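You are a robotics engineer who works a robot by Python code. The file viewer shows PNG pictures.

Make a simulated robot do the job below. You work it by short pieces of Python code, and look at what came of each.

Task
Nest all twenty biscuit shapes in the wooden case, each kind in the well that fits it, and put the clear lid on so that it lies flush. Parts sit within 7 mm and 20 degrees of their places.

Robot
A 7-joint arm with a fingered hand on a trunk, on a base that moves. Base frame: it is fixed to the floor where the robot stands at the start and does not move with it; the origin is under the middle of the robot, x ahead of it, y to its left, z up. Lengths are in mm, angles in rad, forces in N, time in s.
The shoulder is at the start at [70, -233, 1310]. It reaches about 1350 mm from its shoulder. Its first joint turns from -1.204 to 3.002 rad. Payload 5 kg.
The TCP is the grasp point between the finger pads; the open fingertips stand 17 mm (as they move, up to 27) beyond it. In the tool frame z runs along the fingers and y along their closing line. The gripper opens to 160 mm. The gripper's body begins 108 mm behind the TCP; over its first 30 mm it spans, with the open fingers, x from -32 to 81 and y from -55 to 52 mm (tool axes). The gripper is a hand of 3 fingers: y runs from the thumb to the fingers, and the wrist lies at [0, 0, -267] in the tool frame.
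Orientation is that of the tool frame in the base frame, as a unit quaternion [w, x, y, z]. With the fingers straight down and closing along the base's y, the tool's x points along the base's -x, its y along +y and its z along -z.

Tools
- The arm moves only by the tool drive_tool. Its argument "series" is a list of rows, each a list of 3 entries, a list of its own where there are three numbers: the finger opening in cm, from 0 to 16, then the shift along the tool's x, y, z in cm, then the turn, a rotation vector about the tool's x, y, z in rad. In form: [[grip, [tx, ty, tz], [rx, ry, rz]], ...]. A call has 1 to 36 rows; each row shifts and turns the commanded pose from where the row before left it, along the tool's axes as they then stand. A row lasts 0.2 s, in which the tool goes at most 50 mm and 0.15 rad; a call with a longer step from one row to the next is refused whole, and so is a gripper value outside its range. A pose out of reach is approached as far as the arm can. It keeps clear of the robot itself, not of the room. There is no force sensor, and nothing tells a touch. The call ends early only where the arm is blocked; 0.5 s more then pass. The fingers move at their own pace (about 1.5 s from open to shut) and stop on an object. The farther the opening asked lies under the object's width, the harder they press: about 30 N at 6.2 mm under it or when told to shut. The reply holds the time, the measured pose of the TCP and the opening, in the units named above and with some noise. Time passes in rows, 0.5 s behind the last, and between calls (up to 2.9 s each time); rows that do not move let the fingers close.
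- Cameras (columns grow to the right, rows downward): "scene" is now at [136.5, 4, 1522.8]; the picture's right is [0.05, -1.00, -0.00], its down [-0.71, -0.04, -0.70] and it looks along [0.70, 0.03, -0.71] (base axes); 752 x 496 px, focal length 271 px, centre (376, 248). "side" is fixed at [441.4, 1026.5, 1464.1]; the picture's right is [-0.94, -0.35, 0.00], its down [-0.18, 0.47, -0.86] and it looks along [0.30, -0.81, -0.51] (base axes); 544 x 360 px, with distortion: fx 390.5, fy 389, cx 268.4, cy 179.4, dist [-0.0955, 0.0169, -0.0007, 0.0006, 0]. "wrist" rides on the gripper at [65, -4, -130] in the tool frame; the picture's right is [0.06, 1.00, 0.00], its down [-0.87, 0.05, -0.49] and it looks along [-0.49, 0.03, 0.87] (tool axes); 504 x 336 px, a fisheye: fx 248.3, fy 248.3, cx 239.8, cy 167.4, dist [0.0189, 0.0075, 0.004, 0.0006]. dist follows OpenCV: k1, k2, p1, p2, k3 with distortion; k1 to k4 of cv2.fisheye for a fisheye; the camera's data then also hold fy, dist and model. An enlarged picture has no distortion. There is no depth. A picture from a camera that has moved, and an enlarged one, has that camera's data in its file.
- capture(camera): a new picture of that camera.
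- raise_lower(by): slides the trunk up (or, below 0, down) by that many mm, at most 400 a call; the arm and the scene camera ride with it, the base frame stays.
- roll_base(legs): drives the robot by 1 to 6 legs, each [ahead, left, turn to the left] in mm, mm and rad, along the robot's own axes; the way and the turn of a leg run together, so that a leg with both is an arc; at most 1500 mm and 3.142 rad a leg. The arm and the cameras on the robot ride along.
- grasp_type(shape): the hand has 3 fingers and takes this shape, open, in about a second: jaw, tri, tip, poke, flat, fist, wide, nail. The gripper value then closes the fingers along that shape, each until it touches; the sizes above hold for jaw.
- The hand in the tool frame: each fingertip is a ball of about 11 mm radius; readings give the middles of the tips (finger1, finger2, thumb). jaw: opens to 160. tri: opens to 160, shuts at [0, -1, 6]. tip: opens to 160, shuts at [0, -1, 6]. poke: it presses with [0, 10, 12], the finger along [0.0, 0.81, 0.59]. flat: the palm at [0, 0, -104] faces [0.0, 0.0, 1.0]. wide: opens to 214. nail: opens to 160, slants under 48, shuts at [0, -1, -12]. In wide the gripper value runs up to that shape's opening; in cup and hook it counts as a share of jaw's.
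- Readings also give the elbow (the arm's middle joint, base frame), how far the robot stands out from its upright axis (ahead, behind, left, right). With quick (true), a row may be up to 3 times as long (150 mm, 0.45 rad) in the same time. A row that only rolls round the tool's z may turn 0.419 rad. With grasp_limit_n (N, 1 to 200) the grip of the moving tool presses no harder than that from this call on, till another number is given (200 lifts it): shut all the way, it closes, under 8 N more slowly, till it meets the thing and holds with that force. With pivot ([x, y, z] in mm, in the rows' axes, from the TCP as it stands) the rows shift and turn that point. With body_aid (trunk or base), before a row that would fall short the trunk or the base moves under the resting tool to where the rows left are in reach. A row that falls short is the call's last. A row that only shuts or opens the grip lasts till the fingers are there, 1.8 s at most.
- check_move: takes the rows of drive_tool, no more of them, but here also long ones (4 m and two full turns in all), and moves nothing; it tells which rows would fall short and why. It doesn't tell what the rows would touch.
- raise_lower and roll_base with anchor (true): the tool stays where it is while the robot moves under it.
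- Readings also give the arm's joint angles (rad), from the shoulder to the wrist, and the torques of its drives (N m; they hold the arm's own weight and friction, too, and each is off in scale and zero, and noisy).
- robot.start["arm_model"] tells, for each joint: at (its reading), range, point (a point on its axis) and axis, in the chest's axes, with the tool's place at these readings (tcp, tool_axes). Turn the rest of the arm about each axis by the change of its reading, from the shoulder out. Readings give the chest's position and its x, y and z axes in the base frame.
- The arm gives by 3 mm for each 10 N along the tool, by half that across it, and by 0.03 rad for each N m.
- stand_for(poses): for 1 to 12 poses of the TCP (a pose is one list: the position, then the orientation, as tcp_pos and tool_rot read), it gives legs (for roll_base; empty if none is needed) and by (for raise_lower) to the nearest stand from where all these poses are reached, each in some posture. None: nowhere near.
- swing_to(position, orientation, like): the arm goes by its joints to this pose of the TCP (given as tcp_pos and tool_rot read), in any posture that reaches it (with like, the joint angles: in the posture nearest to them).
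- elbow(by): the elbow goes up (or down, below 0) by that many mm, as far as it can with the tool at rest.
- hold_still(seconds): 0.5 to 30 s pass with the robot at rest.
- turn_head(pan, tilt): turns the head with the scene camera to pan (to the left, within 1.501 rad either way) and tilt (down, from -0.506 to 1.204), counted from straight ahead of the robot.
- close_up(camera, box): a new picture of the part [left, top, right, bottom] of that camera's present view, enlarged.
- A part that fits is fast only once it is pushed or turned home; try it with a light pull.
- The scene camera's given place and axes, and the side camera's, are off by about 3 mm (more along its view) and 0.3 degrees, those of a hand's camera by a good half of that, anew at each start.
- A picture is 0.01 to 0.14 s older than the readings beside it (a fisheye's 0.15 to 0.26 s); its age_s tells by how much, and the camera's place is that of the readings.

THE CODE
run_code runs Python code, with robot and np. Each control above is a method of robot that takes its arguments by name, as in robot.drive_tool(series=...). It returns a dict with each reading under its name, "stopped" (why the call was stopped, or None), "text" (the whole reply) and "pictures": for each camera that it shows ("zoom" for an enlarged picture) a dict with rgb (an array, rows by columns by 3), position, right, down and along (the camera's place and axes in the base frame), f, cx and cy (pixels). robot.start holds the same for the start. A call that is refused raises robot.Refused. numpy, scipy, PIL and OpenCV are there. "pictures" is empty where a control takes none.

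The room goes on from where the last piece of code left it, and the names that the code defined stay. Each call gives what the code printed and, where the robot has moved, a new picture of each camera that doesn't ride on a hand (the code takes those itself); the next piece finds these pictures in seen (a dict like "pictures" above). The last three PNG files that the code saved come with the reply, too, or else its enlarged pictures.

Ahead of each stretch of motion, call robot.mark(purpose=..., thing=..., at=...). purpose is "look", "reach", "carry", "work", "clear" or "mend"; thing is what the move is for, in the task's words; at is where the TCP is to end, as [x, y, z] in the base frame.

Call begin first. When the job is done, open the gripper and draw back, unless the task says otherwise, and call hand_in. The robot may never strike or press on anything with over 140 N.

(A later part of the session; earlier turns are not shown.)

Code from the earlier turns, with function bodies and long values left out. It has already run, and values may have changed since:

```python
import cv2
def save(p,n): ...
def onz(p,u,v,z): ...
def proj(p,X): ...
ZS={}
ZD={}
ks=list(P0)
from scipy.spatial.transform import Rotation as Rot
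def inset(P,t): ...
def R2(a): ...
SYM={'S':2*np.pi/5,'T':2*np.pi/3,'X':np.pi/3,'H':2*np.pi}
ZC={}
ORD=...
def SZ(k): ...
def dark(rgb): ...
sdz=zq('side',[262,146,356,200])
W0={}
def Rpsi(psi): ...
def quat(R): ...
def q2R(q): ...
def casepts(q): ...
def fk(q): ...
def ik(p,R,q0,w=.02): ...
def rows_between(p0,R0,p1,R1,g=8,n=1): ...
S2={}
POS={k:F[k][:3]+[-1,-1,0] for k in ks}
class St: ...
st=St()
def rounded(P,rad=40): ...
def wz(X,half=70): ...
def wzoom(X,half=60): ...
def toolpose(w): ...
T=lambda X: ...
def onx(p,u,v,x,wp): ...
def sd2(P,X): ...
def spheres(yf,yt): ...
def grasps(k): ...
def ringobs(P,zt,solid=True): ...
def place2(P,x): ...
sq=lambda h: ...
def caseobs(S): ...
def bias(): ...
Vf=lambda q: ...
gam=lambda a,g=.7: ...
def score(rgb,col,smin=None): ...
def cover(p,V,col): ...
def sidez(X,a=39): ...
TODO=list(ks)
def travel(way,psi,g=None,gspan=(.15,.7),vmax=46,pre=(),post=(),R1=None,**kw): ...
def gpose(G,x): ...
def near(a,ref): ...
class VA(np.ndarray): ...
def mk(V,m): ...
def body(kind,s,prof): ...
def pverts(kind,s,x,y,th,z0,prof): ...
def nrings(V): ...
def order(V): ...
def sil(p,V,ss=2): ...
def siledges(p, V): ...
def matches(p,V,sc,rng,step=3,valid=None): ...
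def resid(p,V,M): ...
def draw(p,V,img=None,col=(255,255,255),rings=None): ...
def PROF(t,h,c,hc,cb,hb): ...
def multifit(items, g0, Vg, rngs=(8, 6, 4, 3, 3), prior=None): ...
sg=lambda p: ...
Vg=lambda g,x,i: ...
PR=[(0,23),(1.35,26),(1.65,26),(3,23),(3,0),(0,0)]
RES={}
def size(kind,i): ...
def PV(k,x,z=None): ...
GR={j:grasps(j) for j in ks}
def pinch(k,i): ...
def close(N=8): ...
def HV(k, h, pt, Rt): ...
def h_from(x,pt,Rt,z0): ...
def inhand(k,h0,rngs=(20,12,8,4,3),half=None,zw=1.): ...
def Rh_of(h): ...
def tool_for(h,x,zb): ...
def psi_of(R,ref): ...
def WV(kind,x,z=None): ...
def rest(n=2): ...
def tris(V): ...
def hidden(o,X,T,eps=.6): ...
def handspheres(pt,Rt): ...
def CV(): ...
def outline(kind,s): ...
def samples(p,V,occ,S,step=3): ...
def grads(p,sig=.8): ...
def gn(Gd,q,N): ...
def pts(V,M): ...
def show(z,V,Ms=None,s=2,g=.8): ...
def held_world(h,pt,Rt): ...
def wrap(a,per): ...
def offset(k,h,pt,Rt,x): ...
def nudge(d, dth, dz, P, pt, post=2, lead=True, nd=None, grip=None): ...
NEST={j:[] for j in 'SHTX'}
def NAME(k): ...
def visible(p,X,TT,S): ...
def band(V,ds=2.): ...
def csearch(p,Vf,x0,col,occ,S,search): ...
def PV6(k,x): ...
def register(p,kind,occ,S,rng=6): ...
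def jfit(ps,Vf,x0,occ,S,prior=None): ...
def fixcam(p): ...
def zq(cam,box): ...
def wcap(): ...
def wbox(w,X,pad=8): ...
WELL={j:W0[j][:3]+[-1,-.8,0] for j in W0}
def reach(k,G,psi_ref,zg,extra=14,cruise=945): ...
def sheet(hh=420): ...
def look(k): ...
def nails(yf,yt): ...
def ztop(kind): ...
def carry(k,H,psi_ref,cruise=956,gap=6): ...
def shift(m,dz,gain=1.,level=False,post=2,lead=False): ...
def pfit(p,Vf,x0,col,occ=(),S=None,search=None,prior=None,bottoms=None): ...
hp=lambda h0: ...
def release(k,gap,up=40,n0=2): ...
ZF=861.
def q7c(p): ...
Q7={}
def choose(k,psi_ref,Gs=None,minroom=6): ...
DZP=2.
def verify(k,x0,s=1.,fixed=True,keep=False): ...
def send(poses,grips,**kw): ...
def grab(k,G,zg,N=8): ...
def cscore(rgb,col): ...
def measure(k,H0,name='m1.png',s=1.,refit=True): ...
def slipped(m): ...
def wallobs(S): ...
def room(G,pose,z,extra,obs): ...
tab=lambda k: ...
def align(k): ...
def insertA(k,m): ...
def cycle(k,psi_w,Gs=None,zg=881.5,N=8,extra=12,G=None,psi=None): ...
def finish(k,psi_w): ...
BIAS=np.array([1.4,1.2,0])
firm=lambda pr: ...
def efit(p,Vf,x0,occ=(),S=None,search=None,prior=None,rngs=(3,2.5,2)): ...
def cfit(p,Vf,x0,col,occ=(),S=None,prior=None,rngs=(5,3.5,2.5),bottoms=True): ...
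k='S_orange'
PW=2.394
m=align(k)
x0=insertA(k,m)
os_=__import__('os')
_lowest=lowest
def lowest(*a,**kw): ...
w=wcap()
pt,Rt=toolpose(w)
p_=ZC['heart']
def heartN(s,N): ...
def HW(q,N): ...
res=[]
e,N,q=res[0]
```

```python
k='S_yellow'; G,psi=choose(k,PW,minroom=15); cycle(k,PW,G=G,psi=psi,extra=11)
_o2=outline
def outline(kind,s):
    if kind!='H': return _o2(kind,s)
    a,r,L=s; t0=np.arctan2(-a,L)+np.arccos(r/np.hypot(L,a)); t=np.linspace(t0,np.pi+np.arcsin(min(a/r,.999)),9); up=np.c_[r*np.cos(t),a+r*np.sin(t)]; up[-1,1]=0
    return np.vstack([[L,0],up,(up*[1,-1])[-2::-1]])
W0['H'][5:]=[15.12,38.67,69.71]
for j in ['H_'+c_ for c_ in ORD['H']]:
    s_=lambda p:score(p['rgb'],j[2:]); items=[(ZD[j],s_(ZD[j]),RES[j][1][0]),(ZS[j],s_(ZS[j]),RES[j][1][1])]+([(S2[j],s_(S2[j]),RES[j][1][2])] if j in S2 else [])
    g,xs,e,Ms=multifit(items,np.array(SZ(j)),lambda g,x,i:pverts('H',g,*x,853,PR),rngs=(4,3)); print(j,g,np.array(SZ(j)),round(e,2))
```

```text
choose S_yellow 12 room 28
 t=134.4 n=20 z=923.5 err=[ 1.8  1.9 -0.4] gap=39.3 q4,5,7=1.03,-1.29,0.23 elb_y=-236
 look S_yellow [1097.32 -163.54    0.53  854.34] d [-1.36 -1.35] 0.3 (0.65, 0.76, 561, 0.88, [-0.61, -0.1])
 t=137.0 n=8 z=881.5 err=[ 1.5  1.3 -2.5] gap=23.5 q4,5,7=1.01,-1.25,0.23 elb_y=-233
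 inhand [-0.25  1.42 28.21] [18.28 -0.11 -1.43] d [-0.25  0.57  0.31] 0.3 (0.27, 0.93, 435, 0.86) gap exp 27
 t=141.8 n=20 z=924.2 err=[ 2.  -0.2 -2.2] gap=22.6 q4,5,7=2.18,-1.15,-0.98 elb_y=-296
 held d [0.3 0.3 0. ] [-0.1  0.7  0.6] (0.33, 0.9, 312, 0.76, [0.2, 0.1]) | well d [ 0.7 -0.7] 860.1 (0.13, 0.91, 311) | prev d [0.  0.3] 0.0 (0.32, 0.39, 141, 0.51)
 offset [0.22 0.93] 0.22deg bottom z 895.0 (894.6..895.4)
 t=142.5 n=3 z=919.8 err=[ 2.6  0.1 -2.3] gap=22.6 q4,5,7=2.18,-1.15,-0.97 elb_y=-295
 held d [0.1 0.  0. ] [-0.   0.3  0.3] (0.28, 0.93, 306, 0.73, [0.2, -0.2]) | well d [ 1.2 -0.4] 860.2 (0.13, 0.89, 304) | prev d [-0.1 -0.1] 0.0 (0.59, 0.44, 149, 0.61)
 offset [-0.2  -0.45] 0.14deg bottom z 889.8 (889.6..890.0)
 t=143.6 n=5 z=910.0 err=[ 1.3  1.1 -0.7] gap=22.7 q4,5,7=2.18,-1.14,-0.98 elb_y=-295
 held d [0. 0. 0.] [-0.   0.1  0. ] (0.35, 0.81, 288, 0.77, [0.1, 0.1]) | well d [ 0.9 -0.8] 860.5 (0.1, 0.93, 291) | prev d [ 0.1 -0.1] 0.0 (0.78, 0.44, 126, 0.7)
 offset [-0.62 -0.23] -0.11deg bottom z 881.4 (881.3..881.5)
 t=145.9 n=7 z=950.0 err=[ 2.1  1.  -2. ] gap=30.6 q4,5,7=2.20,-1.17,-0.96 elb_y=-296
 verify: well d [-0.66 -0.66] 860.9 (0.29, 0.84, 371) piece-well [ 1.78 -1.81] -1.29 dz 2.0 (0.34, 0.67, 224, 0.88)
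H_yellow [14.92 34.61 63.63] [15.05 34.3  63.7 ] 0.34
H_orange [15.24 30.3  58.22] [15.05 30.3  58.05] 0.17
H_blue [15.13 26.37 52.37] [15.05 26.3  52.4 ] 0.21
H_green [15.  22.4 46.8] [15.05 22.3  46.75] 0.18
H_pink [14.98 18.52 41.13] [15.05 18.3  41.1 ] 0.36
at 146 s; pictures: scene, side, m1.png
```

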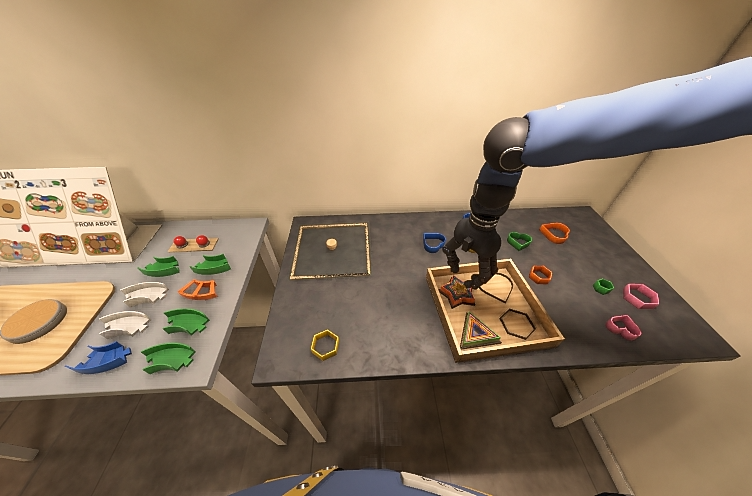

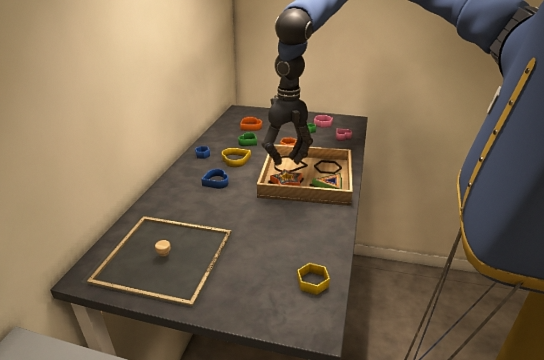

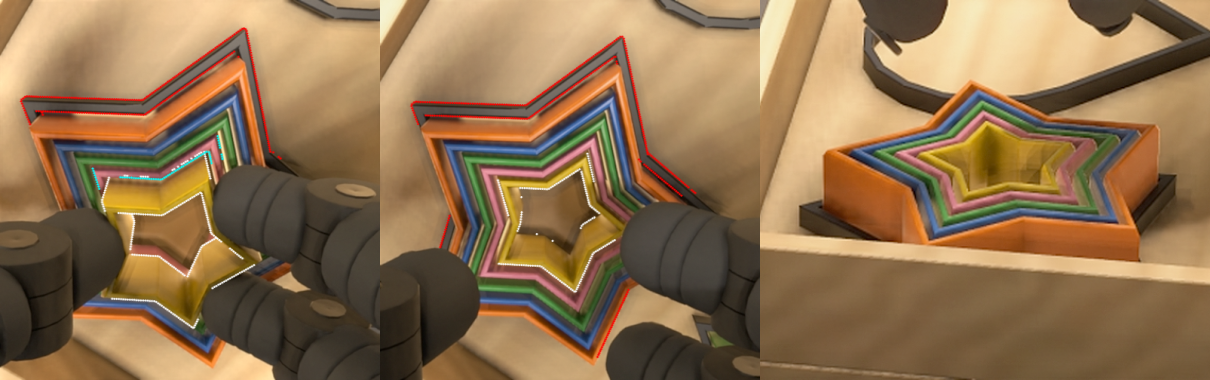

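```python
_size=size
def size(kind,i): return [15.05,34.4-4*i,63.75-5.65*i] if kind=='H' else _size(kind,i)
BODY={j:body(j[0],SZ(j),PR) for j in ks}; GR={j:grasps(j) for j in ks}
def hpinch(k):
    P=outline('H',SZ(k)); A,B=P[0],P[-1]; e=(A-B)/np.linalg.norm(A-B); n=np.array([e[1],-e[0]])
    return dict(ph=np.arctan2(n[1],n[0]),o=B+e*22-n*.5,yf=11.5,yt=13.5,gap=3.)
k='H_yellow'; G=hpinch(k); PW=near(gpose(G,WELL['H'])[1],1.); psi=near(gpose(G,POS[k])[1],1.)
oth=[ringobs(place2(outline(j,size(j,0)),WELL[j]),888) for j in 'ST']
print(np.degrees([G['ph'],psi,PW]),room(G,POS[k],879,7,tab(k)),room(G,WELL['H'],887,5,[caseobs]+oth))
reach(k,G,psi,880,extra=13); grab(k,G,880,12)
carry(k,st.H,PW,gap=10); m=measure(k,st.H,name=None); m=measure(k,m['h'],s=1.3); st.H=m['h']
```

```text
[-45.04  92.58  56.18] 14.790332043813315 20.487424293282608
 t=148.0 n=10 z=922.0 err=[ 2.6 -0.4 -1.5] gap=14.5 q4,5,7=1.72,-1.19,-0.68 elb_y=-306
 look H_yellow [965.31 -30.11  -2.31 852.08] d [0.51 0.06] 0.0 (0.4, 0.86, 573, 0.73, [-0.11, 0.06])
 t=150.3 n=8 z=880.0 err=[ 2.2  0.9 -1.4] gap=0.0 q4,5,7=1.71,-1.14,-0.67 elb_y=-300
 inhand [-10.41 -44.83  26.97] [133.47  -0.56  -0.52] d [ 0.96 -0.28  0.57] -1.6 (0.27, 0.78, 485, 0.7) gap exp 3
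 t=152.5 n=10 z=905.0 err=[2.  0.3 0. ] gap=0.0 q4,5,7=2.17,-1.23,0.17 elb_y=-378
 held d [-0.6  0.2 -0.2] [ 0.3  0.  -1. ] (0.61, 0.64, 517, 0.78, [0.0, 1.1]) | well d [ 0.7 -1.7] 861.7 (0.28, 0.89, 342)
 offset [-0.26 -1.29] -0.14deg bottom z 879.8 (878.2..880.8)
 held d [-0.1  0.1 -0.2] [ 0.1  0.2 -0.4] (0.4, 0.8, 509, 0.77, [0.0, 0.4]) | well d [ 0.6 -1.7] 862.0 (0.25, 0.9, 347)
 offset [-0.33 -1.44] -0.23deg bottom z 880.0 (878.2..881.4)
at 152 s; pictures: scene, side, m1.png
```

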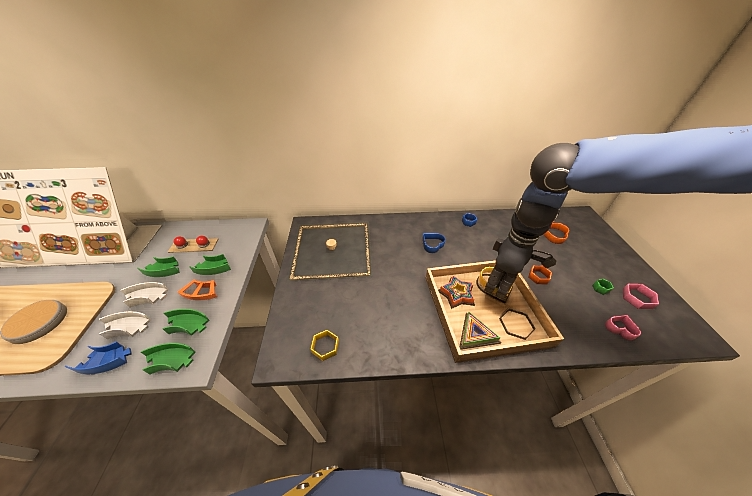

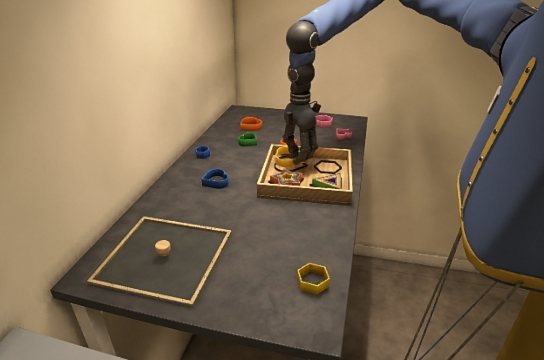

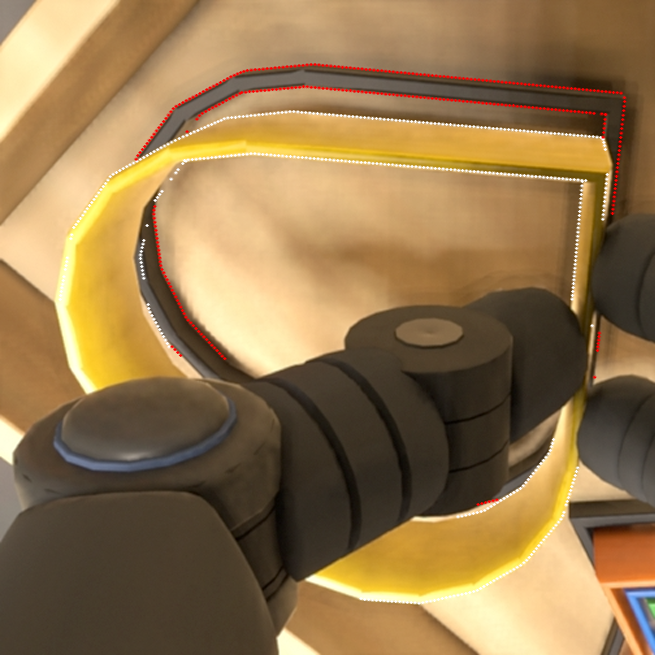

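```python
z=m['z']; pt,Rt=m['pt'],m['Rt']; S=handspheres(pt,Rt); H0=st.H.copy()
def tilted(a):
    h=H0.copy(); c=np.array([0,0,5.5]); Rx=Rot.from_euler('x',a).as_matrix(); Rh=np.diag([-1.,1,-1])@Rx@Rh_of(H0); yaw=np.arctan2(Rh[1,0],Rh[0,0]); tl=Rot.from_matrix(Rh@Rot.from_euler('z',-yaw).as_matrix()).as_rotvec()
    return np.r_[Rx@(H0[:3]-c)+c,yaw,tl[:2]]
best=None
for a in np.radians([-2,0,1,2,3,4]):
    h0=tilted(a); h,info,M=efit(z,lambda h:HV(k,h,pt,Rt),h0,S=S,prior=lambda h:np.r_[(h[:3]-h0[:3])*3,(h[3:]-h0[3:])*100],rngs=(3,2.5,2)); print(np.degrees(a).round(),h[:3],np.degrees(h[3:]),info)
    if best is None or info[1]-info[0]*.2>best[0]: best=(info[1]-info[0]*.2,h)
m=measure(k,best[1],s=1.3); st.H=m['h']
```

```text
-2.0 [-11.25 -43.99  27.2 ] [134.03   0.98  -2.08] (0.45, 0.7, 511)
0.0 [-11.02 -44.5   26.31] [133.82  -0.36  -1.92] (0.36, 0.84, 510)
1.0 [-10.81 -44.72  25.5 ] [133.4   -2.03  -1.86] (0.36, 0.94, 526)
2.0 [-10.8  -44.72  25.48] [133.4   -2.05  -1.87] (0.37, 0.94, 527)
3.0 [-10.8  -44.71  25.45] [133.4   -2.07  -1.88] (0.37, 0.93, 526)
4.0 [-10.73 -45.51  24.35] [133.18  -4.22  -2.13] (0.29, 0.56, 526)
 held d [ 0. -0. -0.] [-0. -0.  0.] (0.36, 0.95, 520, 0.85, [0.0, 0.0]) | well d [ 0.7 -1.7] 861.7 (0.25, 0.9, 357)
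 offset [-0.23 -1.1 ] 0.20deg bottom z 881.1 (878.1..882.7)
at 152 s; pictures: m1.png
```

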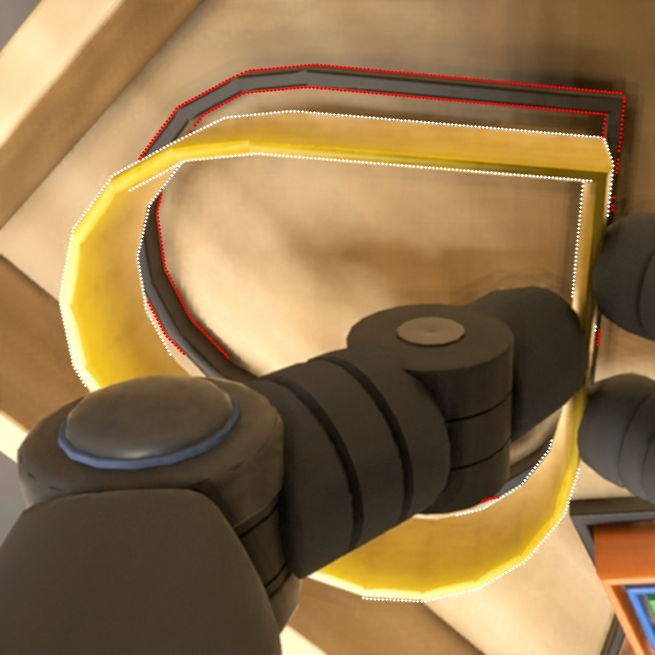

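```python
m=align(k)
if np.linalg.norm(m['d'])>1.0: raise RuntimeError('not centred')
x0=insertA(k,m); release(k,12); verify(k,x0,keep=True)
```

```text
held d [0. 0. 0.] [-0. -0.  0.] (0.36, 0.94, 520, 0.85, [-0.1, -0.2]) | well d [ 0.7 -1.7] 861.7 (0.25, 0.91, 357)
 offset [-0.2  -1.11] 0.20deg bottom z 881.1 (878.1..882.7)
 t=153.5 n=5 z=896.6 err=[ 2.2  1.  -0.3] gap=0.0 q4,5,7=2.14,-1.22,0.16 elb_y=-373
 held d [-0.1 -0.1  0.1] [ 0.6 -0.2  0.7] (0.5, 0.87, 514, 0.84, [-0.6, -0.4]) | well d [ 0.5 -2.2] 860.0 (0.28, 0.95, 316)
 offset [-0.61 -0.24] 0.15deg bottom z 868.9 (868.2..869.4)
 t=154.6 n=5 z=889.3 err=[ 2.8  1.5 -0. ] gap=0.0 q4,5,7=2.13,-1.22,0.15 elb_y=-374
 held d [ 0.5 -0.1  0. ] [-0.3 -0.1  0.7] (0.66, 0.58, 519, 0.72, [-0.8, -0.1]) | well d [ 0.3 -1.3] 860.4 (0.23, 0.98, 298)
 offset [-0.01 -0.11] -0.01deg bottom z 862.4 (861.6..862.9)
 t=157.0 n=7 z=929.3 err=[ 2.7  0.8 -0.6] gap=11.2 q4,5,7=2.15,-1.26,0.16 elb_y=-379
 verify: well d [ 1.41 -1.36] 860.6 (0.33, 0.94, 375) piece-well [ 0.1  -0.66] 0.3 dz 2.2 (0.5, 0.65, 483, 0.89)
at 157 s; pictures: scene, side, m1.png
```

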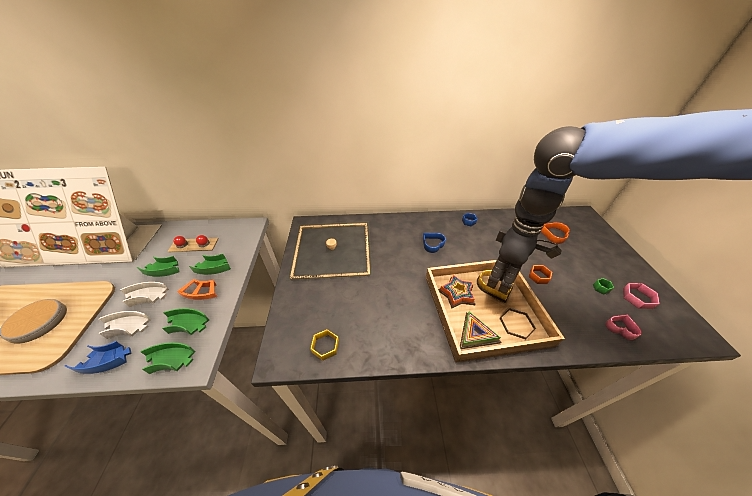

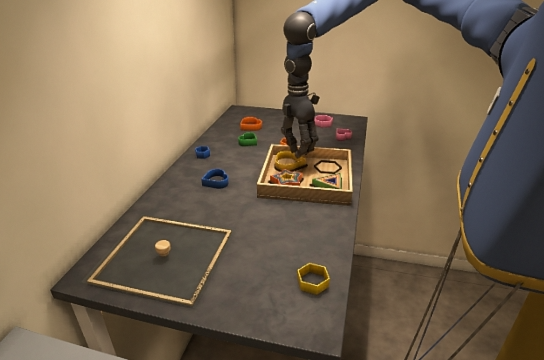

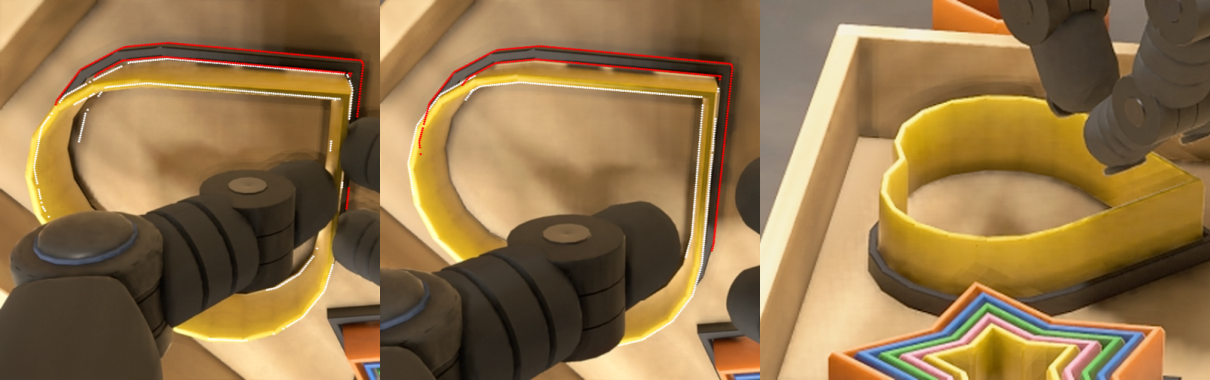

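```python
SO=np.array([-3.9,-1.3,0])+np.r_[W0['H'][:2]-WELL['H'][:2],0]
def overlay(kind,names,p,dz=0):
    img=gam(p['rgb'],.85)
    for j in names: img=draw(p,PV(j,POS[j],ZF+dz),img,(0,255,255))
    return img
p3=sidez([*WELL['H'][:2],876],28); p3['position']=p3['position']-SO
w=wcap(); pt,Rt=toolpose(w); z=wbox(w,np.asarray(PV(k,POS[k],ZF)),14); S=handspheres(pt,Rt); z,_,_=register(z,'H',[PV(k,POS[k],ZF),CV()],S,4)
x6,i6,M6=efit(p3,lambda x:PV6(k,x),[*POS[k],ZF,0,0],occ=[CV(),WV('H',WELL['H']),PV('S_orange',POS['S_orange'],ZF)],S=S,prior=lambda x:(x[:2]-POS[k][:2])*5,rngs=(6,4,3,2)); print(x6[:3]-POS[k],x6[3]-ZF,np.degrees(x6[4:]),i6)
st.dbg=[overlay('H',[k],z,2),overlay('H',[k],p3)]; sheet(520)
```

```text
[ 0.84  0.24 -0.01] 0.1276792473046271 [-0.1  -0.17] (0.36, 0.91, 309)
at 157 s; pictures: m1.png
```

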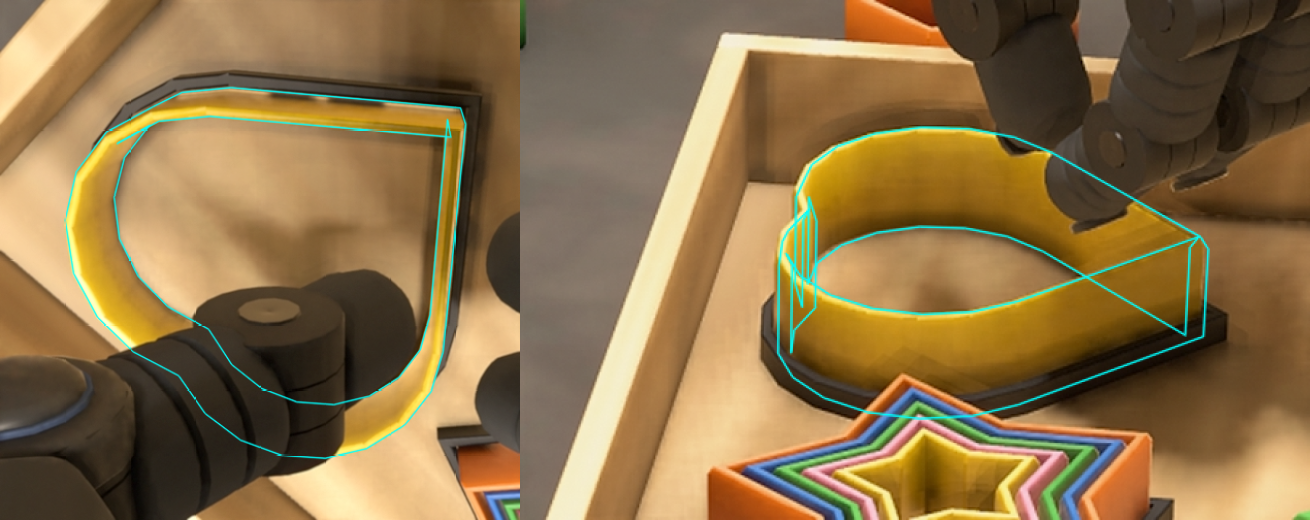

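```python
def hplan(k):
    G=GR[k][2]; psi=near(gpose(G,POS[k])[1],Q7[k]); print(k,'psi',round(np.degrees(psi)),'q7',round(Q7[k]-psi,2),'room',round(room(G,POS[k],881,6,tab(k))),'well room',round(room(G,WELL['H'],904,3,[caseobs]),1)); return G,psi
for c_ in ORD['H'][1:]: hplan('H_'+c_)
k='H_orange'; G,psi=hplan(k); reach(k,G,psi,881.5,extra=13); grab(k,G,881.5,8); os_.replace('m1.png','m0.png')
carry(k,st.H,PW,gap=9); m=align(k); st.dbg=[m['img']]; sheet(520)
```

```text
H_orange psi -76 q7 1.62 room 88 well room 5.5
H_blue psi -88 q7 2.65 room 66 well room 7.9
H_green psi 31 q7 0.07 room 47 well room 10.4
H_pink psi 190 q7 -2.85 room 40 well room 13.1
H_orange psi -76 q7 1.62 room 88 well room 5.5
 t=161.5 n=21 z=923.5 err=[ 1.6  1.5 -2.1] gap=93.9 q4,5,7=1.11,-1.33,1.61 elb_y=-340
 look H_orange [1019.6  -329.6     1.04  853.29] d [-2.32 -0.29] 0.5 (0.54, 0.88, 729, 0.82, [-0.2, 0.46])
 t=164.9 n=8 z=881.5 err=[ 2.   1.5 -0.6] gap=77.0 q4,5,7=1.12,-1.28,1.61 elb_y=-344
 inhand [-10.47  -1.11  27.72] [134.99   0.25  -0.94] d [ 0.16  0.44 -0.18] -0.1 (0.55, 0.82, 671, 0.73) gap exp 82
 t=169.4 n=21 z=923.7 err=[ 2.1  1.1 -0.2] gap=76.9 q4,5,7=2.08,-1.24,0.11 elb_y=-379
 held d [-0.1  0.   0.1] [-0.1  0.2 -0.8] (0.51, 0.89, 719, 0.85, [0.0, -0.2]) | well d [ 1.5 -0.4] 861.0 (0.15, 0.75, 301) | prev d [-0.6 -0.6] 0.1 (0.89, 0.37, 363, 0.72)
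 offset [ 0.13 -0.98] 0.44deg bottom z 895.7 (894.4..897.1)
 t=170.1 n=3 z=919.6 err=[1.8 1.2 0.2] gap=76.9 q4,5,7=2.07,-1.25,0.11 elb_y=-376
 held d [-0.1  0.   0.1] [ 0.1  0.  -0.1] (0.47, 0.89, 724, 0.84, [-0.2, -0.1]) | well d [ 0.3 -0.5] 860.6 (0.47, 0.8, 304) | prev d [-0.1 -0.4] 0.0 (0.35, 0.48, 354, 0.73)
 offset [-0.5  -0.29] -0.28deg bottom z 892.2 (892.0..892.4)
at 170 s; pictures: scene, side, m0.png, m1.png
```

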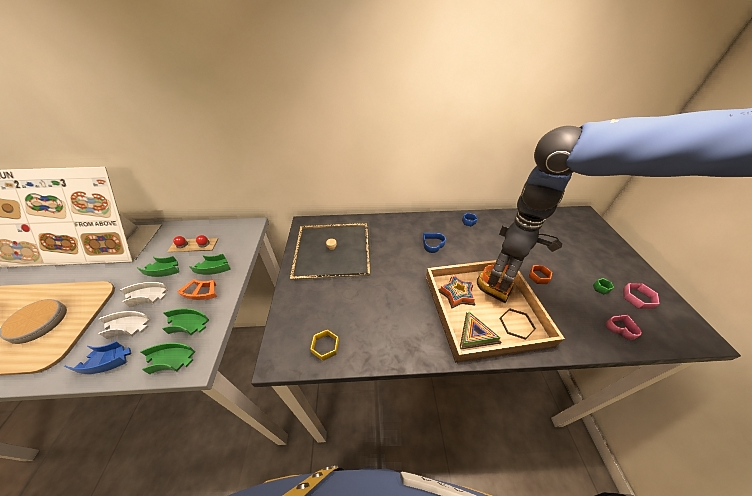

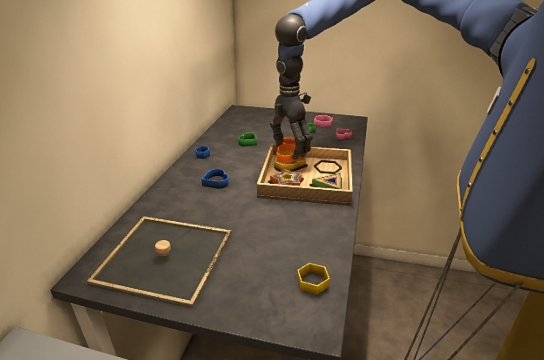

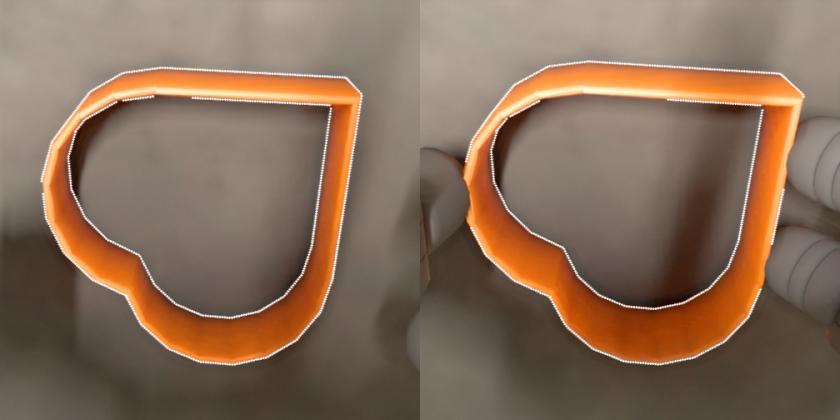

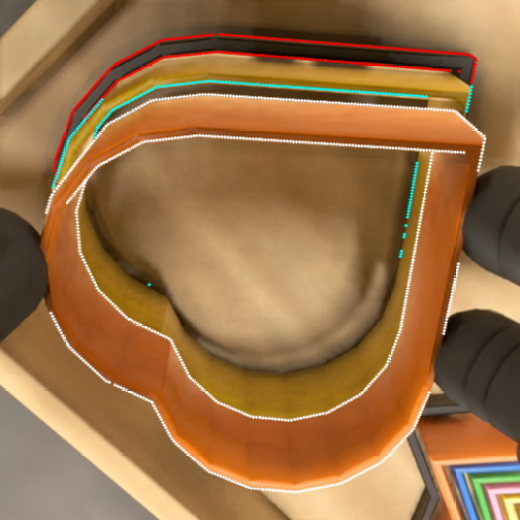

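```python
x0=insertA(k,m); release(k,st.r['finger_gap']+9); verify(k,x0,keep=True); os_.replace('m1.png','m0.png')
k='H_blue'; G,psi=hplan(k); cycle(k,PW,G=G,psi=psi,extra=13)
```

```text
t=171.6 n=7 z=904.7 err=[ 1.1  1.9 -0.9] gap=76.9 q4,5,7=2.07,-1.24,0.11 elb_y=-377
 held d [ 0.1 -0.   0.1] [ 0.  -0.   0.3] (0.49, 0.87, 720, 0.82, [-0.2, 0.0]) | well d [3.5 1.7] 861.1 (0.19, 0.57, 175) | prev d [ 0.1 -0.1] 0.0 (2.39, 0.0, 76, -0.07)
 offset [2.89 4.08] -0.17deg bottom z 877.3 (877.1..877.6)
 t=172.5 n=2 z=904.7 err=[ 0.9  0.1 -0.3] gap=76.9 q4,5,7=2.06,-1.23,0.11 elb_y=-366
 t=174.8 n=7 z=944.7 err=[ 2.7  0.7 -0.4] gap=84.9 q4,5,7=2.08,-1.28,0.12 elb_y=-370
 verify: well d [ 2.17 -2.06] 860.5 (0.58, 0.67, 374) piece-well [-1.18 -0.65] 1.25 dz 2.2 (0.58, 0.81, 591, 0.87)
H_blue psi -88 q7 2.65 room 66 well room 7.9
 t=179.2 n=22 z=923.5 err=[ 0.3  1.  -0.8] gap=86.2 q4,5,7=1.63,-1.25,2.63 elb_y=-196
 look H_blue [948.47 115.63   0.83 853.54] d [-2.25  0.06] 0.2 (0.6, 0.85, 706, 0.99, [-0.0, 0.31])
 t=181.9 n=8 z=881.5 err=[ 1.2  1.3 -1.1] gap=69.4 q4,5,7=1.62,-1.21,2.64 elb_y=-193
 inhand [-10.98  -1.36  28.94] [134.81   0.35  -0.63] d [-0.35  0.09  1.04] -0.2 (0.52, 0.88, 648, 0.82) gap exp 74
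 t=186.8 n=23 z=924.9 err=[2.2 1.1 0.2] gap=68.8 q4,5,7=2.09,-1.18,0.10 elb_y=-373
 held d [-0.2 -0.2  0.2] [ 0.   0.2 -0.8] (0.46, 0.83, 664, 0.73, [0.6, -0.2]) | well d [0.6 2.2] 861.6 (0.29, 0.91, 183) | prev d [-0.3 -2.3] 0.0 (0.95, 0.28, 304, -0.03)
 offset [1.16 0.09] 0.46deg bottom z 896.8 (895.9..897.8)
 t=187.6 n=4 z=920.2 err=[ 1.8  0.4 -0.3] gap=68.8 q4,5,7=2.08,-1.18,0.10 elb_y=-368
 held d [-0.  -0.   0.2] [0.1 0.  0. ] (0.59, 0.87, 666, 0.72, [0.4, 0.1]) | well d [2.7 1.4] 861.0 (0.25, 0.86, 182) | prev d [-0.8 -2.8] 0.1 (0.94, 0.43, 311, -0.13)
 offset [-0.23 -0.1 ] -0.14deg bottom z 890.5 (890.3..890.8)
 t=188.9 n=6 z=905.7 err=[2.  0.7 0.4] gap=68.8 q4,5,7=2.08,-1.17,0.10 elb_y=-366
 held d [ 0.1 -0.   0.1] [0.1 0.1 0.3] (0.48, 0.89, 655, 0.72, [0.3, -0.2]) | well d [2.1 1.5] 861.4 (0.51, 0.74, 183) | prev d [-0.1 -0.1] -0.0 (2.79, 0.05, 146, -0.07)
 offset [0.17 2.88] -1.32deg bottom z 876.7 (876.5..876.9)
 t=189.6 n=2 z=905.7 err=[1.9 0.9 0.1] gap=68.8 q4,5,7=2.07,-1.17,0.10 elb_y=-363
 t=192.0 n=7 z=945.7 err=[ 1.4  1.7 -1.1] gap=77.5 q4,5,7=2.09,-1.21,0.11 elb_y=-364
 verify: well d [ 2.04 -1.31] 860.2 (0.62, 0.65, 359) piece-well [-0.73  0.26] 0.13 dz 2.7 (0.74, 0.53, 516, 0.78)
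at 192 s; pictures: scene, side, m0.png, m1.png
```

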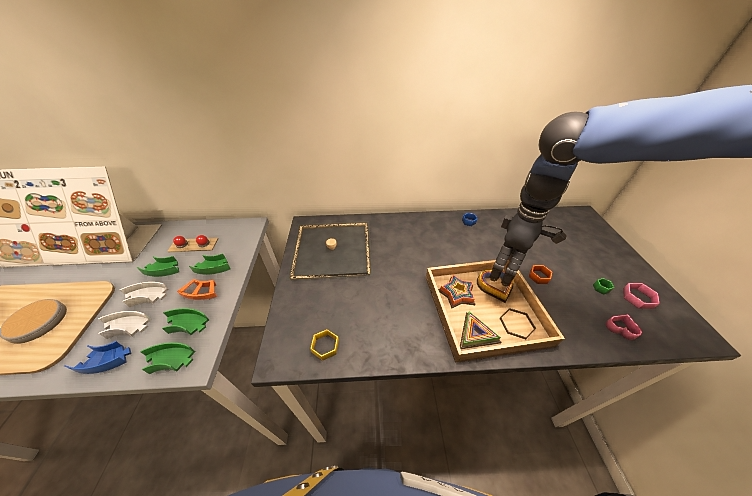

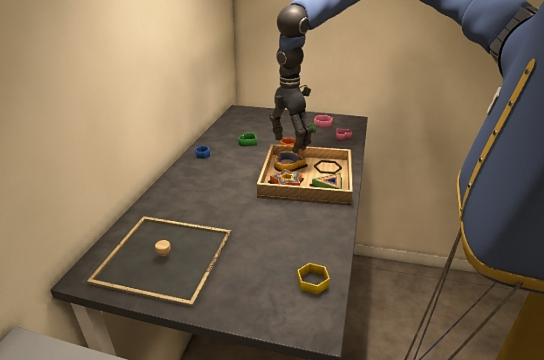

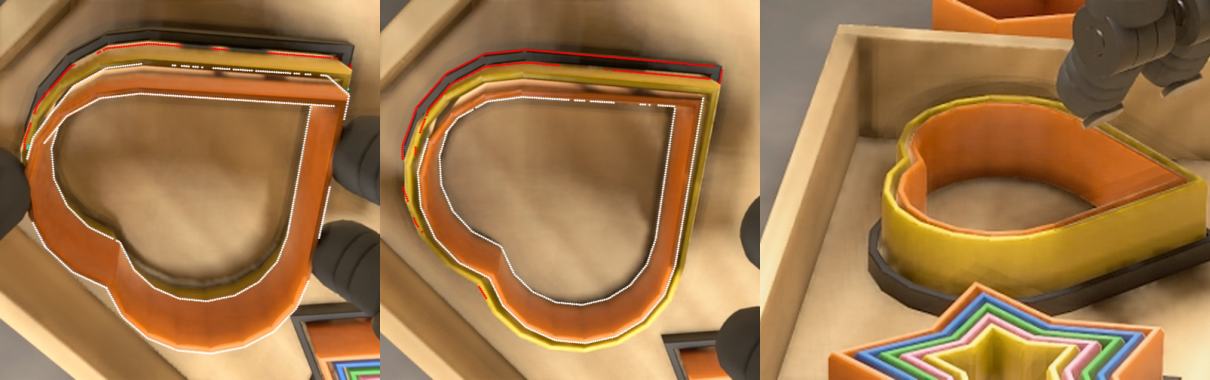

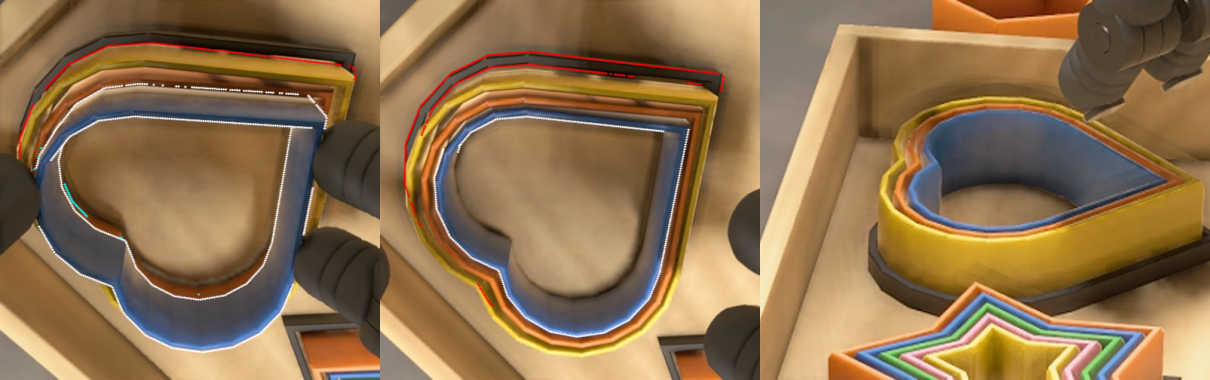

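```python
def wfit(z,kind,nestnames,extra,S):
    x0=WELL[kind]; V=WV(kind,x0); P=outline(kind,W0[kind][5:]); im=cv2.GaussianBlur(z['rgb'].astype(np.float32),(0,0),.8); sat=(im.max(2)-im.min(2))/(im.max(2)+4); neu=np.clip((.36-sat)/.12,0,1)*np.clip((200-im.max(2))/40,0,1)
    def ring(a,zz_):
        Q=place2(inset(P,a),x0); Q2=np.roll(Q,-1,0); return np.vstack([np.c_[A+(B-A)*((np.arange(n_)+.5)/n_)[:,None],np.full(n_,zz_)] for A,B in zip(Q,Q2) for n_ in [max(1,int(np.linalg.norm(B-A)/1.5))]])
    TT=np.concatenate([tris(v) for v in [PV(j,POS[j],ZF+1) for j in nestnames]+list(extra)+[V]])
    Xi=np.vstack([ring(.5,ZF+7.05),ring(1.3,ZF+7.05)]); Xi=Xi[visible(z,Xi,TT,S)]; Xo=np.vstack([ring(-.7,ZF),ring(-1.6,ZF)]); Xo=Xo[visible(z,Xo,TT,S)]
    best=[]
    for dx in np.arange(-4,4.01,.25):
        for dy in np.arange(-4,4.01,.25):
            f=lambda X:cv2.remap(neu,proj(z,X+[dx,dy,0])[None].astype(np.float32),None,cv2.INTER_LINEAR).mean()
            best.append((f(Xi)-f(Xo)-.003*(dx*dx+dy*dy),dx,dy))
    best=np.array(best); d=best[best[:,0]>best[:,0].max()-.02,1:].mean(0); sh=np.r_[d,0]
    x,info,M=efit(z,lambda x:WV(kind,x,x[3]),[*(x0+sh),ZF-.4],occ=[PV(j,POS[j]+sh,ZF+1) for j in nestnames]+list(extra),S=S,prior=lambda x:[(x[3]-ZF+.4)*4,(x[2]-x0[2])*300],rngs=(3,2.5,2))
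    return x,info+(round(float(best[:,0].max()),2),),M
def measure(k,H0,name='m1.png',s=1.,refit=True):
    kind=k[0]; w=wcap(); pt,Rt=toolpose(w); prev=NEST[kind][-1] if NEST[kind] else None
    z=wbox(w,np.vstack([np.asarray(HV(k,H0,pt,Rt)),np.asarray(WV(kind,WELL[kind]))]),7); S=handspheres(pt,Rt); Vf=lambda h:HV(k,h,pt,Rt)
    hc,en=csearch(z,Vf,H0,k[2:],(),S,{0:(3,.25),1:(3,.25)})
    h2,i1,M1=efit(z,Vf,H0,S=S,prior=lambda h:np.r_[(h[:2]-H0[:2])*6,(h[2]-H0[2])*15,(h[3]-H0[3])*200,(h[4:]-H0[4:])*300],rngs=(2.5,2,2)); i1=i1+(en,np.round(hc[:2]-H0[:2],1).tolist())
    h=h2 if refit else H0; Vh=Vf(h); xw,i3,M3=wfit(z,kind,NEST[kind],[Vh,CV()],S)
    sh=np.r_[xw[:3]-WELL[kind]]; Vs=[Vh,WV(kind,xw,xw[3])]; Ms=[M1,M3]; x=xw; i2=i3
    print(' held d',(h2[:3]-H0[:3]).round(1),np.degrees(h2[3:]-H0[3:]).round(1),i1[1:],'| well d',sh[:2].round(1),xw[3].round(1),i3[1:],end='')
    if prev:
        x0=POS[prev]+sh; occ=[Vh,CV(),Vs[1]]+[PV(j,POS[j]+sh,xw[3]) for j in NEST[kind][:-1]]; x=np.r_[x0,xw[3]+DZP]; i2=(0,0,0,0)
        try:
            x,i2,M2=pfit(z,lambda x:PV(prev,x,x[3]),x,prev[2:],occ=occ,S=S,search={0:(1.6,.2),1:(1.6,.2)},prior=lambda x:[(x[3]-xw[3]-DZP)*30,(x[0]-x0[0])*5,(x[1]-x0[1])*5,(x[2]-x0[2])*600])
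            print(' | prev d',(x[:2]-x0[:2]).round(1),np.degrees(x[2]-x0[2]).round(1),i2[1:4],end=''); Vs.append(PV(prev,x,x[3]));Ms.append(M2)
        except (ValueError,IndexError,ZeroDivisionError,cv2.error): print(' | prev hidden',end='')
    print(); img=show(z,Vs,Ms,s)
    if name: save(img,name)
    d,dth,P,zl=offset(k,h,pt,Rt,x)
    return dict(h=h,h2=h2,hc=hc,x=x,xw=xw,d=d,dth=dth,P=P,zl=zl,pt=pt,Rt=Rt,z=z,i1=i1,i2=i2,i3=i3,sh=sh,img=img)
def verify(k,x0,s=1.,fixed=True,keep=False):
    kind=k[0]; w=wcap(); pt,Rt=toolpose(w); z=wbox(w,np.vstack([np.asarray(WV(kind,WELL[kind])),np.asarray(PV(k,x0,ZF))])); S=handspheres(pt,Rt); POS[k]=np.array(x0)
    xw,i2,M2=wfit(z,kind,list({*NEST[kind],k}),[CV()],S)
    sh=np.r_[xw[:3]-WELL[kind]]; occ=[PV(j,POS[j]+sh,xw[3]) for j in NEST[kind] if j!=k]+[WV(kind,xw,xw[3]),CV()]
    x,i1,M1=pfit(z,lambda x:PV(k,x,x[3]),[*(x0+sh),xw[3]+DZP],k[2:],occ=occ,S=S,search={0:(3,.2),1:(3,.2),2:(.12,.012)},prior=lambda x:[(x[3]-xw[3]-DZP)*1.]); dz=x[3]-xw[3]
    x,i1b,M1=cfit(z,lambda x:PV(k,x,x[3]),x,k[2:],occ,S,prior=lambda x:[(x[3]-xw[3]-DZP)*30],rngs=(3,2.5),bottoms=False)
    print(' verify: well d',sh[:2].round(1),xw[3].round(1),i2,'piece-well',(x[:2]-xw[:2]).round(1),np.degrees(wrap(x[2]-xw[2],SYM[kind])).round(1),'dz',round(dz,1),i1[:4])
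    st.dbg=(st.dbg if keep else [])+[show(z,[PV(k,x,x[3]),WV(kind,xw,xw[3])],[M1,M2],s)]
    if fixed: st.dbg.append(gam(sidez([*WELL[kind][:2],878],27)['rgb'][:,60:-60]))
    sheet(int(340*s)); POS[k]=x[:3]-sh
    if k not in NEST[kind]: NEST[kind].append(k)
    if k in TODO: TODO.remove(k)
    if i1[3]<.45 or dz>6.5: raise RuntimeError('check the seat')
_align=align
def align(k):
    m=_align(k)
    if m['i2'][3]<.35 or m['i3'][3]<.4: st.dbg=[m['img']]; sheet(560); raise RuntimeError('target fit doubtful')
    return m
def insertA(k,m):
    kind=k[0]; zl=lowest(kind,st.p+np.r_[m['d']+BIAS[:2],0],st.R)-.3; cen=m['xw'][:2]-m['x'][:2]; x0=m['x'][:3]-m['sh']
    if not NEST[kind]: zl=max(zl,st.p[2]-(m['zl']-m['xw'][3])+1.)
    shift(m,zl-st.p[2],gain=.6,lead=np.linalg.norm(m['d'])>.5); st.m=m=measure(k,st.H,refit=False,name=None); st.dbg=[m['img']]; sheet(380)
    if slipped(m): raise RuntimeError('slip')
    if np.linalg.norm(cen)>3.2: send([(st.p+np.r_[cen*f,0],st.R) for f in(.35,.7)],[st.g]*2); x0[:2]+=cen*.7
    return x0
d_=np.array([1.2,-1.4,0]); WELL['H']=WELL['H']+d_
for j in NEST['H']: POS[j]=POS[j]+d_
for j in ['H_yellow','H_orange','H_blue']: verify(j,POS[j],fixed=False,s=1.3)
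```

```text
verify: well d [1.2 0.2] 860.1 (0.69, 0.64, 316, 0.51) piece-well [-0.  -0.1] 0.4 dz 2.4 (0.3, 0.83, 423, 0.73)
 verify: well d [1.  0.1] 860.1 (0.76, 0.63, 323, 0.53) piece-well [-0.5  0.5] 1.2 dz 2.3 (0.48, 0.86, 364, 0.88)
 verify: well d [1.  0.1] 860.1 (0.73, 0.63, 324, 0.52) piece-well [-0.8  0.2] 0.1 dz 2.6 (0.77, 0.53, 517, 0.77)
at 192 s; pictures: m1.png
```

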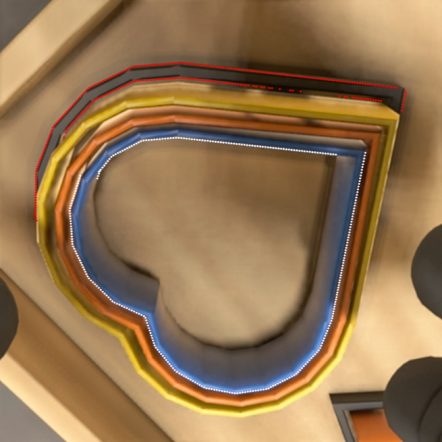

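```python
def caseshift():
    p=zq('side',[262,146,356,200]); out=[]
    for u,v in [(55,16),(508,48),(520,284),(20,246)]:
        a=sdz['rgb'][max(0,v-16):v+16,max(0,u-20):u+20].astype(np.float32); b=p['rgb'].astype(np.float32); r=cv2.matchTemplate(b,a,cv2.TM_CCOEFF_NORMED); y0,x0=max(0,v-16),max(0,u-20)
        sub=r[max(0,y0-12):y0+13,max(0,x0-12):x0+13]; j,i=np.unravel_index(sub.argmax(),sub.shape); out.append((onz(p,u+i+max(0,x0-12)-x0,v+j+max(0,y0-12)-y0,898)-onz(p,u,v,898))[:2].round(1).tolist())
    print('case corners moved',out)
caseshift()
k='H_green'; G,psi=hplan(k); cycle(k,PW,G=G,psi=psi,extra=13)
```

```text
case corners moved [[0.0, 0.0], [0.0, 0.0], [0.0, 0.0], [0.0, 0.0]]
H_green psi 31 q7 0.07 room 66 well room 8.9
 t=194.2 n=10 z=923.5 err=[2.2 1.6 0.6] gap=78.9 q4,5,7=1.49,-1.18,0.11 elb_y=-335
 look H_green [ 980.44 -182.58    2.91  853.33] d [-0.84 -1.67] 0.4 (0.71, 0.58, 703, 0.68, [-0.34, -0.17])
 t=196.9 n=8 z=881.5 err=[ 2.4  1.8 -0.2] gap=61.1 q4,5,7=1.47,-1.17,0.09 elb_y=-336
 inhand [-10.31  -1.29  29.17] [134.87   0.07   0.1 ] d [0.32 0.06 1.27] -0.2 (0.39, 0.49, 642, 0.57) gap exp 67
 t=199.9 n=11 z=925.2 err=[ 2.8  1.5 -1. ] gap=61.6 q4,5,7=2.08,-1.22,0.11 elb_y=-376
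 held d [-0.3  0.1  0.1] [ 0.1  0.4 -0.7] (0.87, 595, 0.92, [0.2, 0.1]) | well d [-0.6 -0.9] 860.7 (0.8, 331, 0.4) | prev d [-0.7 -0.8] -0.2 (0.37, 282, 0.62)
 offset [-1.39 -0.66] -0.40deg bottom z 895.4 (895.0..895.9)
 t=200.6 n=3 z=920.9 err=[ 3.2  0.9 -0.6] gap=61.6 q4,5,7=2.08,-1.23,0.12 elb_y=-377
 held d [-0.1  0.   0.2] [ 0.   0.1 -0. ] (0.86, 596, 0.9, [0.2, 0.1]) | well d [-1.1  0.6] 860.5 (0.82, 332, 0.39) | prev d [-1.  -0.5] -0.3 (0.36, 280, 0.63)
 offset [-0.58  0.57] 0.07deg bottom z 891.7 (891.5..891.9)
Traceback (most recent call last):
  File "code74", line 9, in <module>
    k='H_green'; G,psi=hplan(k); cycle(k,PW,G=G,psi=psi,extra=13)
                                 ~~~~~^^^^^^^^^^^^^^^^^^^^^^^^^^^
  File "code61", line 26, in cycle
    reach(k,G,psi,zg,extra=extra); grab(k,G,zg,N); finish(k,psi_w)
                                                   ~~~~~~^^^^^^^^^
  File "code61", line 28, in finish
    carry(k,st.H,psi_w,gap=9); m=align(k); x0=insertA(k,m); release(k,st.r['finger_gap']+9); verify(k,x0,keep=True)
                                 ~~~~~^^^
  File "code73", line 50, in align
    if m['i2'][3]<.35 or m['i3'][3]<.4: st.dbg=[m['img']]; sheet(560); raise RuntimeError('target fit doubtful')
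                                                                       ^^^^^^^^^^^^^^^^^^^^^^^^^^^^^^^^^^^^^^^^^
RuntimeError: target fit doubtful
at 201 s; pictures: scene, side, m1.png
```

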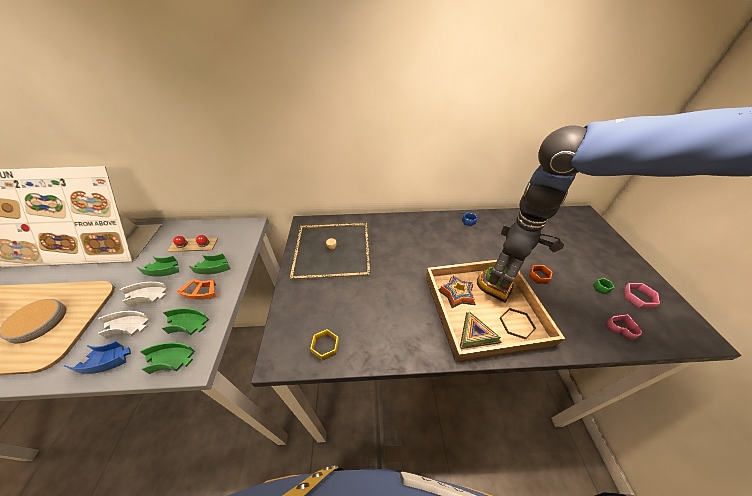

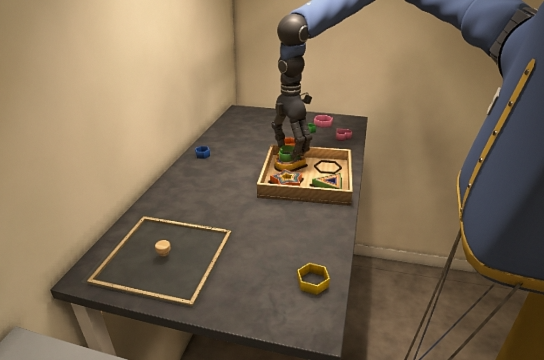

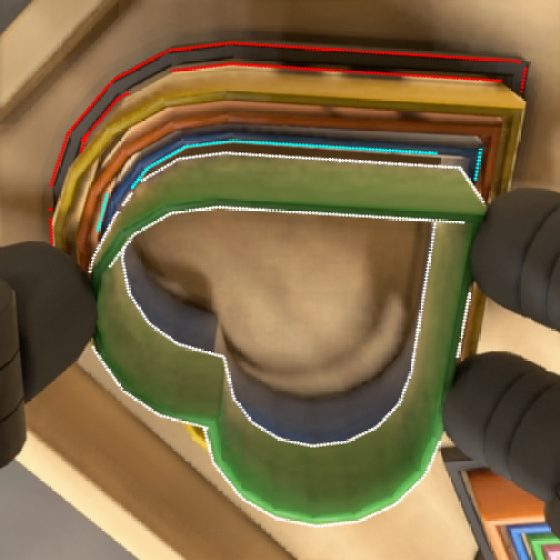

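```python
def align(k):
    m=_align(k)
    if m['i2'][3]<.33 or m['i3'][3]<.25: st.dbg=[m['img']]; sheet(560); raise RuntimeError('target fit doubtful')
    return m
m=st.m; x0=insertA(k,m); release(k,st.r['finger_gap']+9); verify(k,x0,keep=True); os_.replace('m1.png','m0.png')
k='H_pink'; G,psi=hplan(k); G=dict(G); G['o']=G['o']+1.5*np.array([-.707,-.707])
c,_=gpose(G,POS[k]); chk=robot.check_move(series=rows_between(st.p,st.R,[*c,945],Rpsi(psi),n=4)+rows_between(np.r_[c,945],Rpsi(psi),[*c,881],Rpsi(psi)))['text']; print(chk)
assert 'every row is in reach' in chk
reach(k,G,psi,881.5,extra=13); grab(k,G,881.5,8)
```

```text
t=202.1 n=7 z=905.6 err=[ 2.2  1.3 -0.5] gap=61.6 q4,5,7=2.08,-1.21,0.12 elb_y=-375
 held d [ 0.3 -0.  -0.1] [0.2 0.3 0.4] (0.81, 570, 0.92, [0.2, 0.1]) | well d [ 0.  -0.2] 860.8 (0.86, 332, 0.38) | prev d [-0.9 -0.4] -0.3 (0.52, 207, 0.57)
 offset [-0.02  0.1 ] -0.03deg bottom z 876.6 (876.5..876.8)
 t=204.3 n=7 z=945.6 err=[ 1.8  2.  -0.6] gap=69.5 q4,5,7=2.09,-1.25,0.13 elb_y=-379
 verify: well d [1.9 0.6] 860.4 (0.57, 0.78, 332, 0.44) piece-well [-2.6  0. ] -1.0 dz 4.4 (0.64, 0.51, 464, 0.7)
H_pink psi 190 q7 -2.85 room 40 well room 11.5
every row is in reach
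fingertips at the last pose, as now bent (base frame): [[687.0, -386.0, 874.0], [657.0, -390.0, 874.0], [655.0, -297.0, 876.0]]
 t=208.7 n=21 z=923.5 err=[4.  0.9 0.5] gap=69.6 q4,5,7=2.01,-1.46,-2.83 elb_y=-505
 look H_pink [ 651.2  -342.89    5.68  852.15] d [-0.16  1.33] 0.3 (0.45, 0.81, 684, 0.89, [-0.16, -0.11])
 t=211.2 n=8 z=881.5 err=[ 2.  -0.1  0. ] gap=53.8 q4,5,7=2.00,-1.39,-2.83 elb_y=-504
 inhand [-8.33 -1.15 28.79] [134.99   0.82  -0.1 ] d [0.8  0.24 0.89] -0.1 (0.41, 0.72, 637, 0.77) gap exp 58
at 211 s; pictures: scene, side, m0.png, m1.png
```

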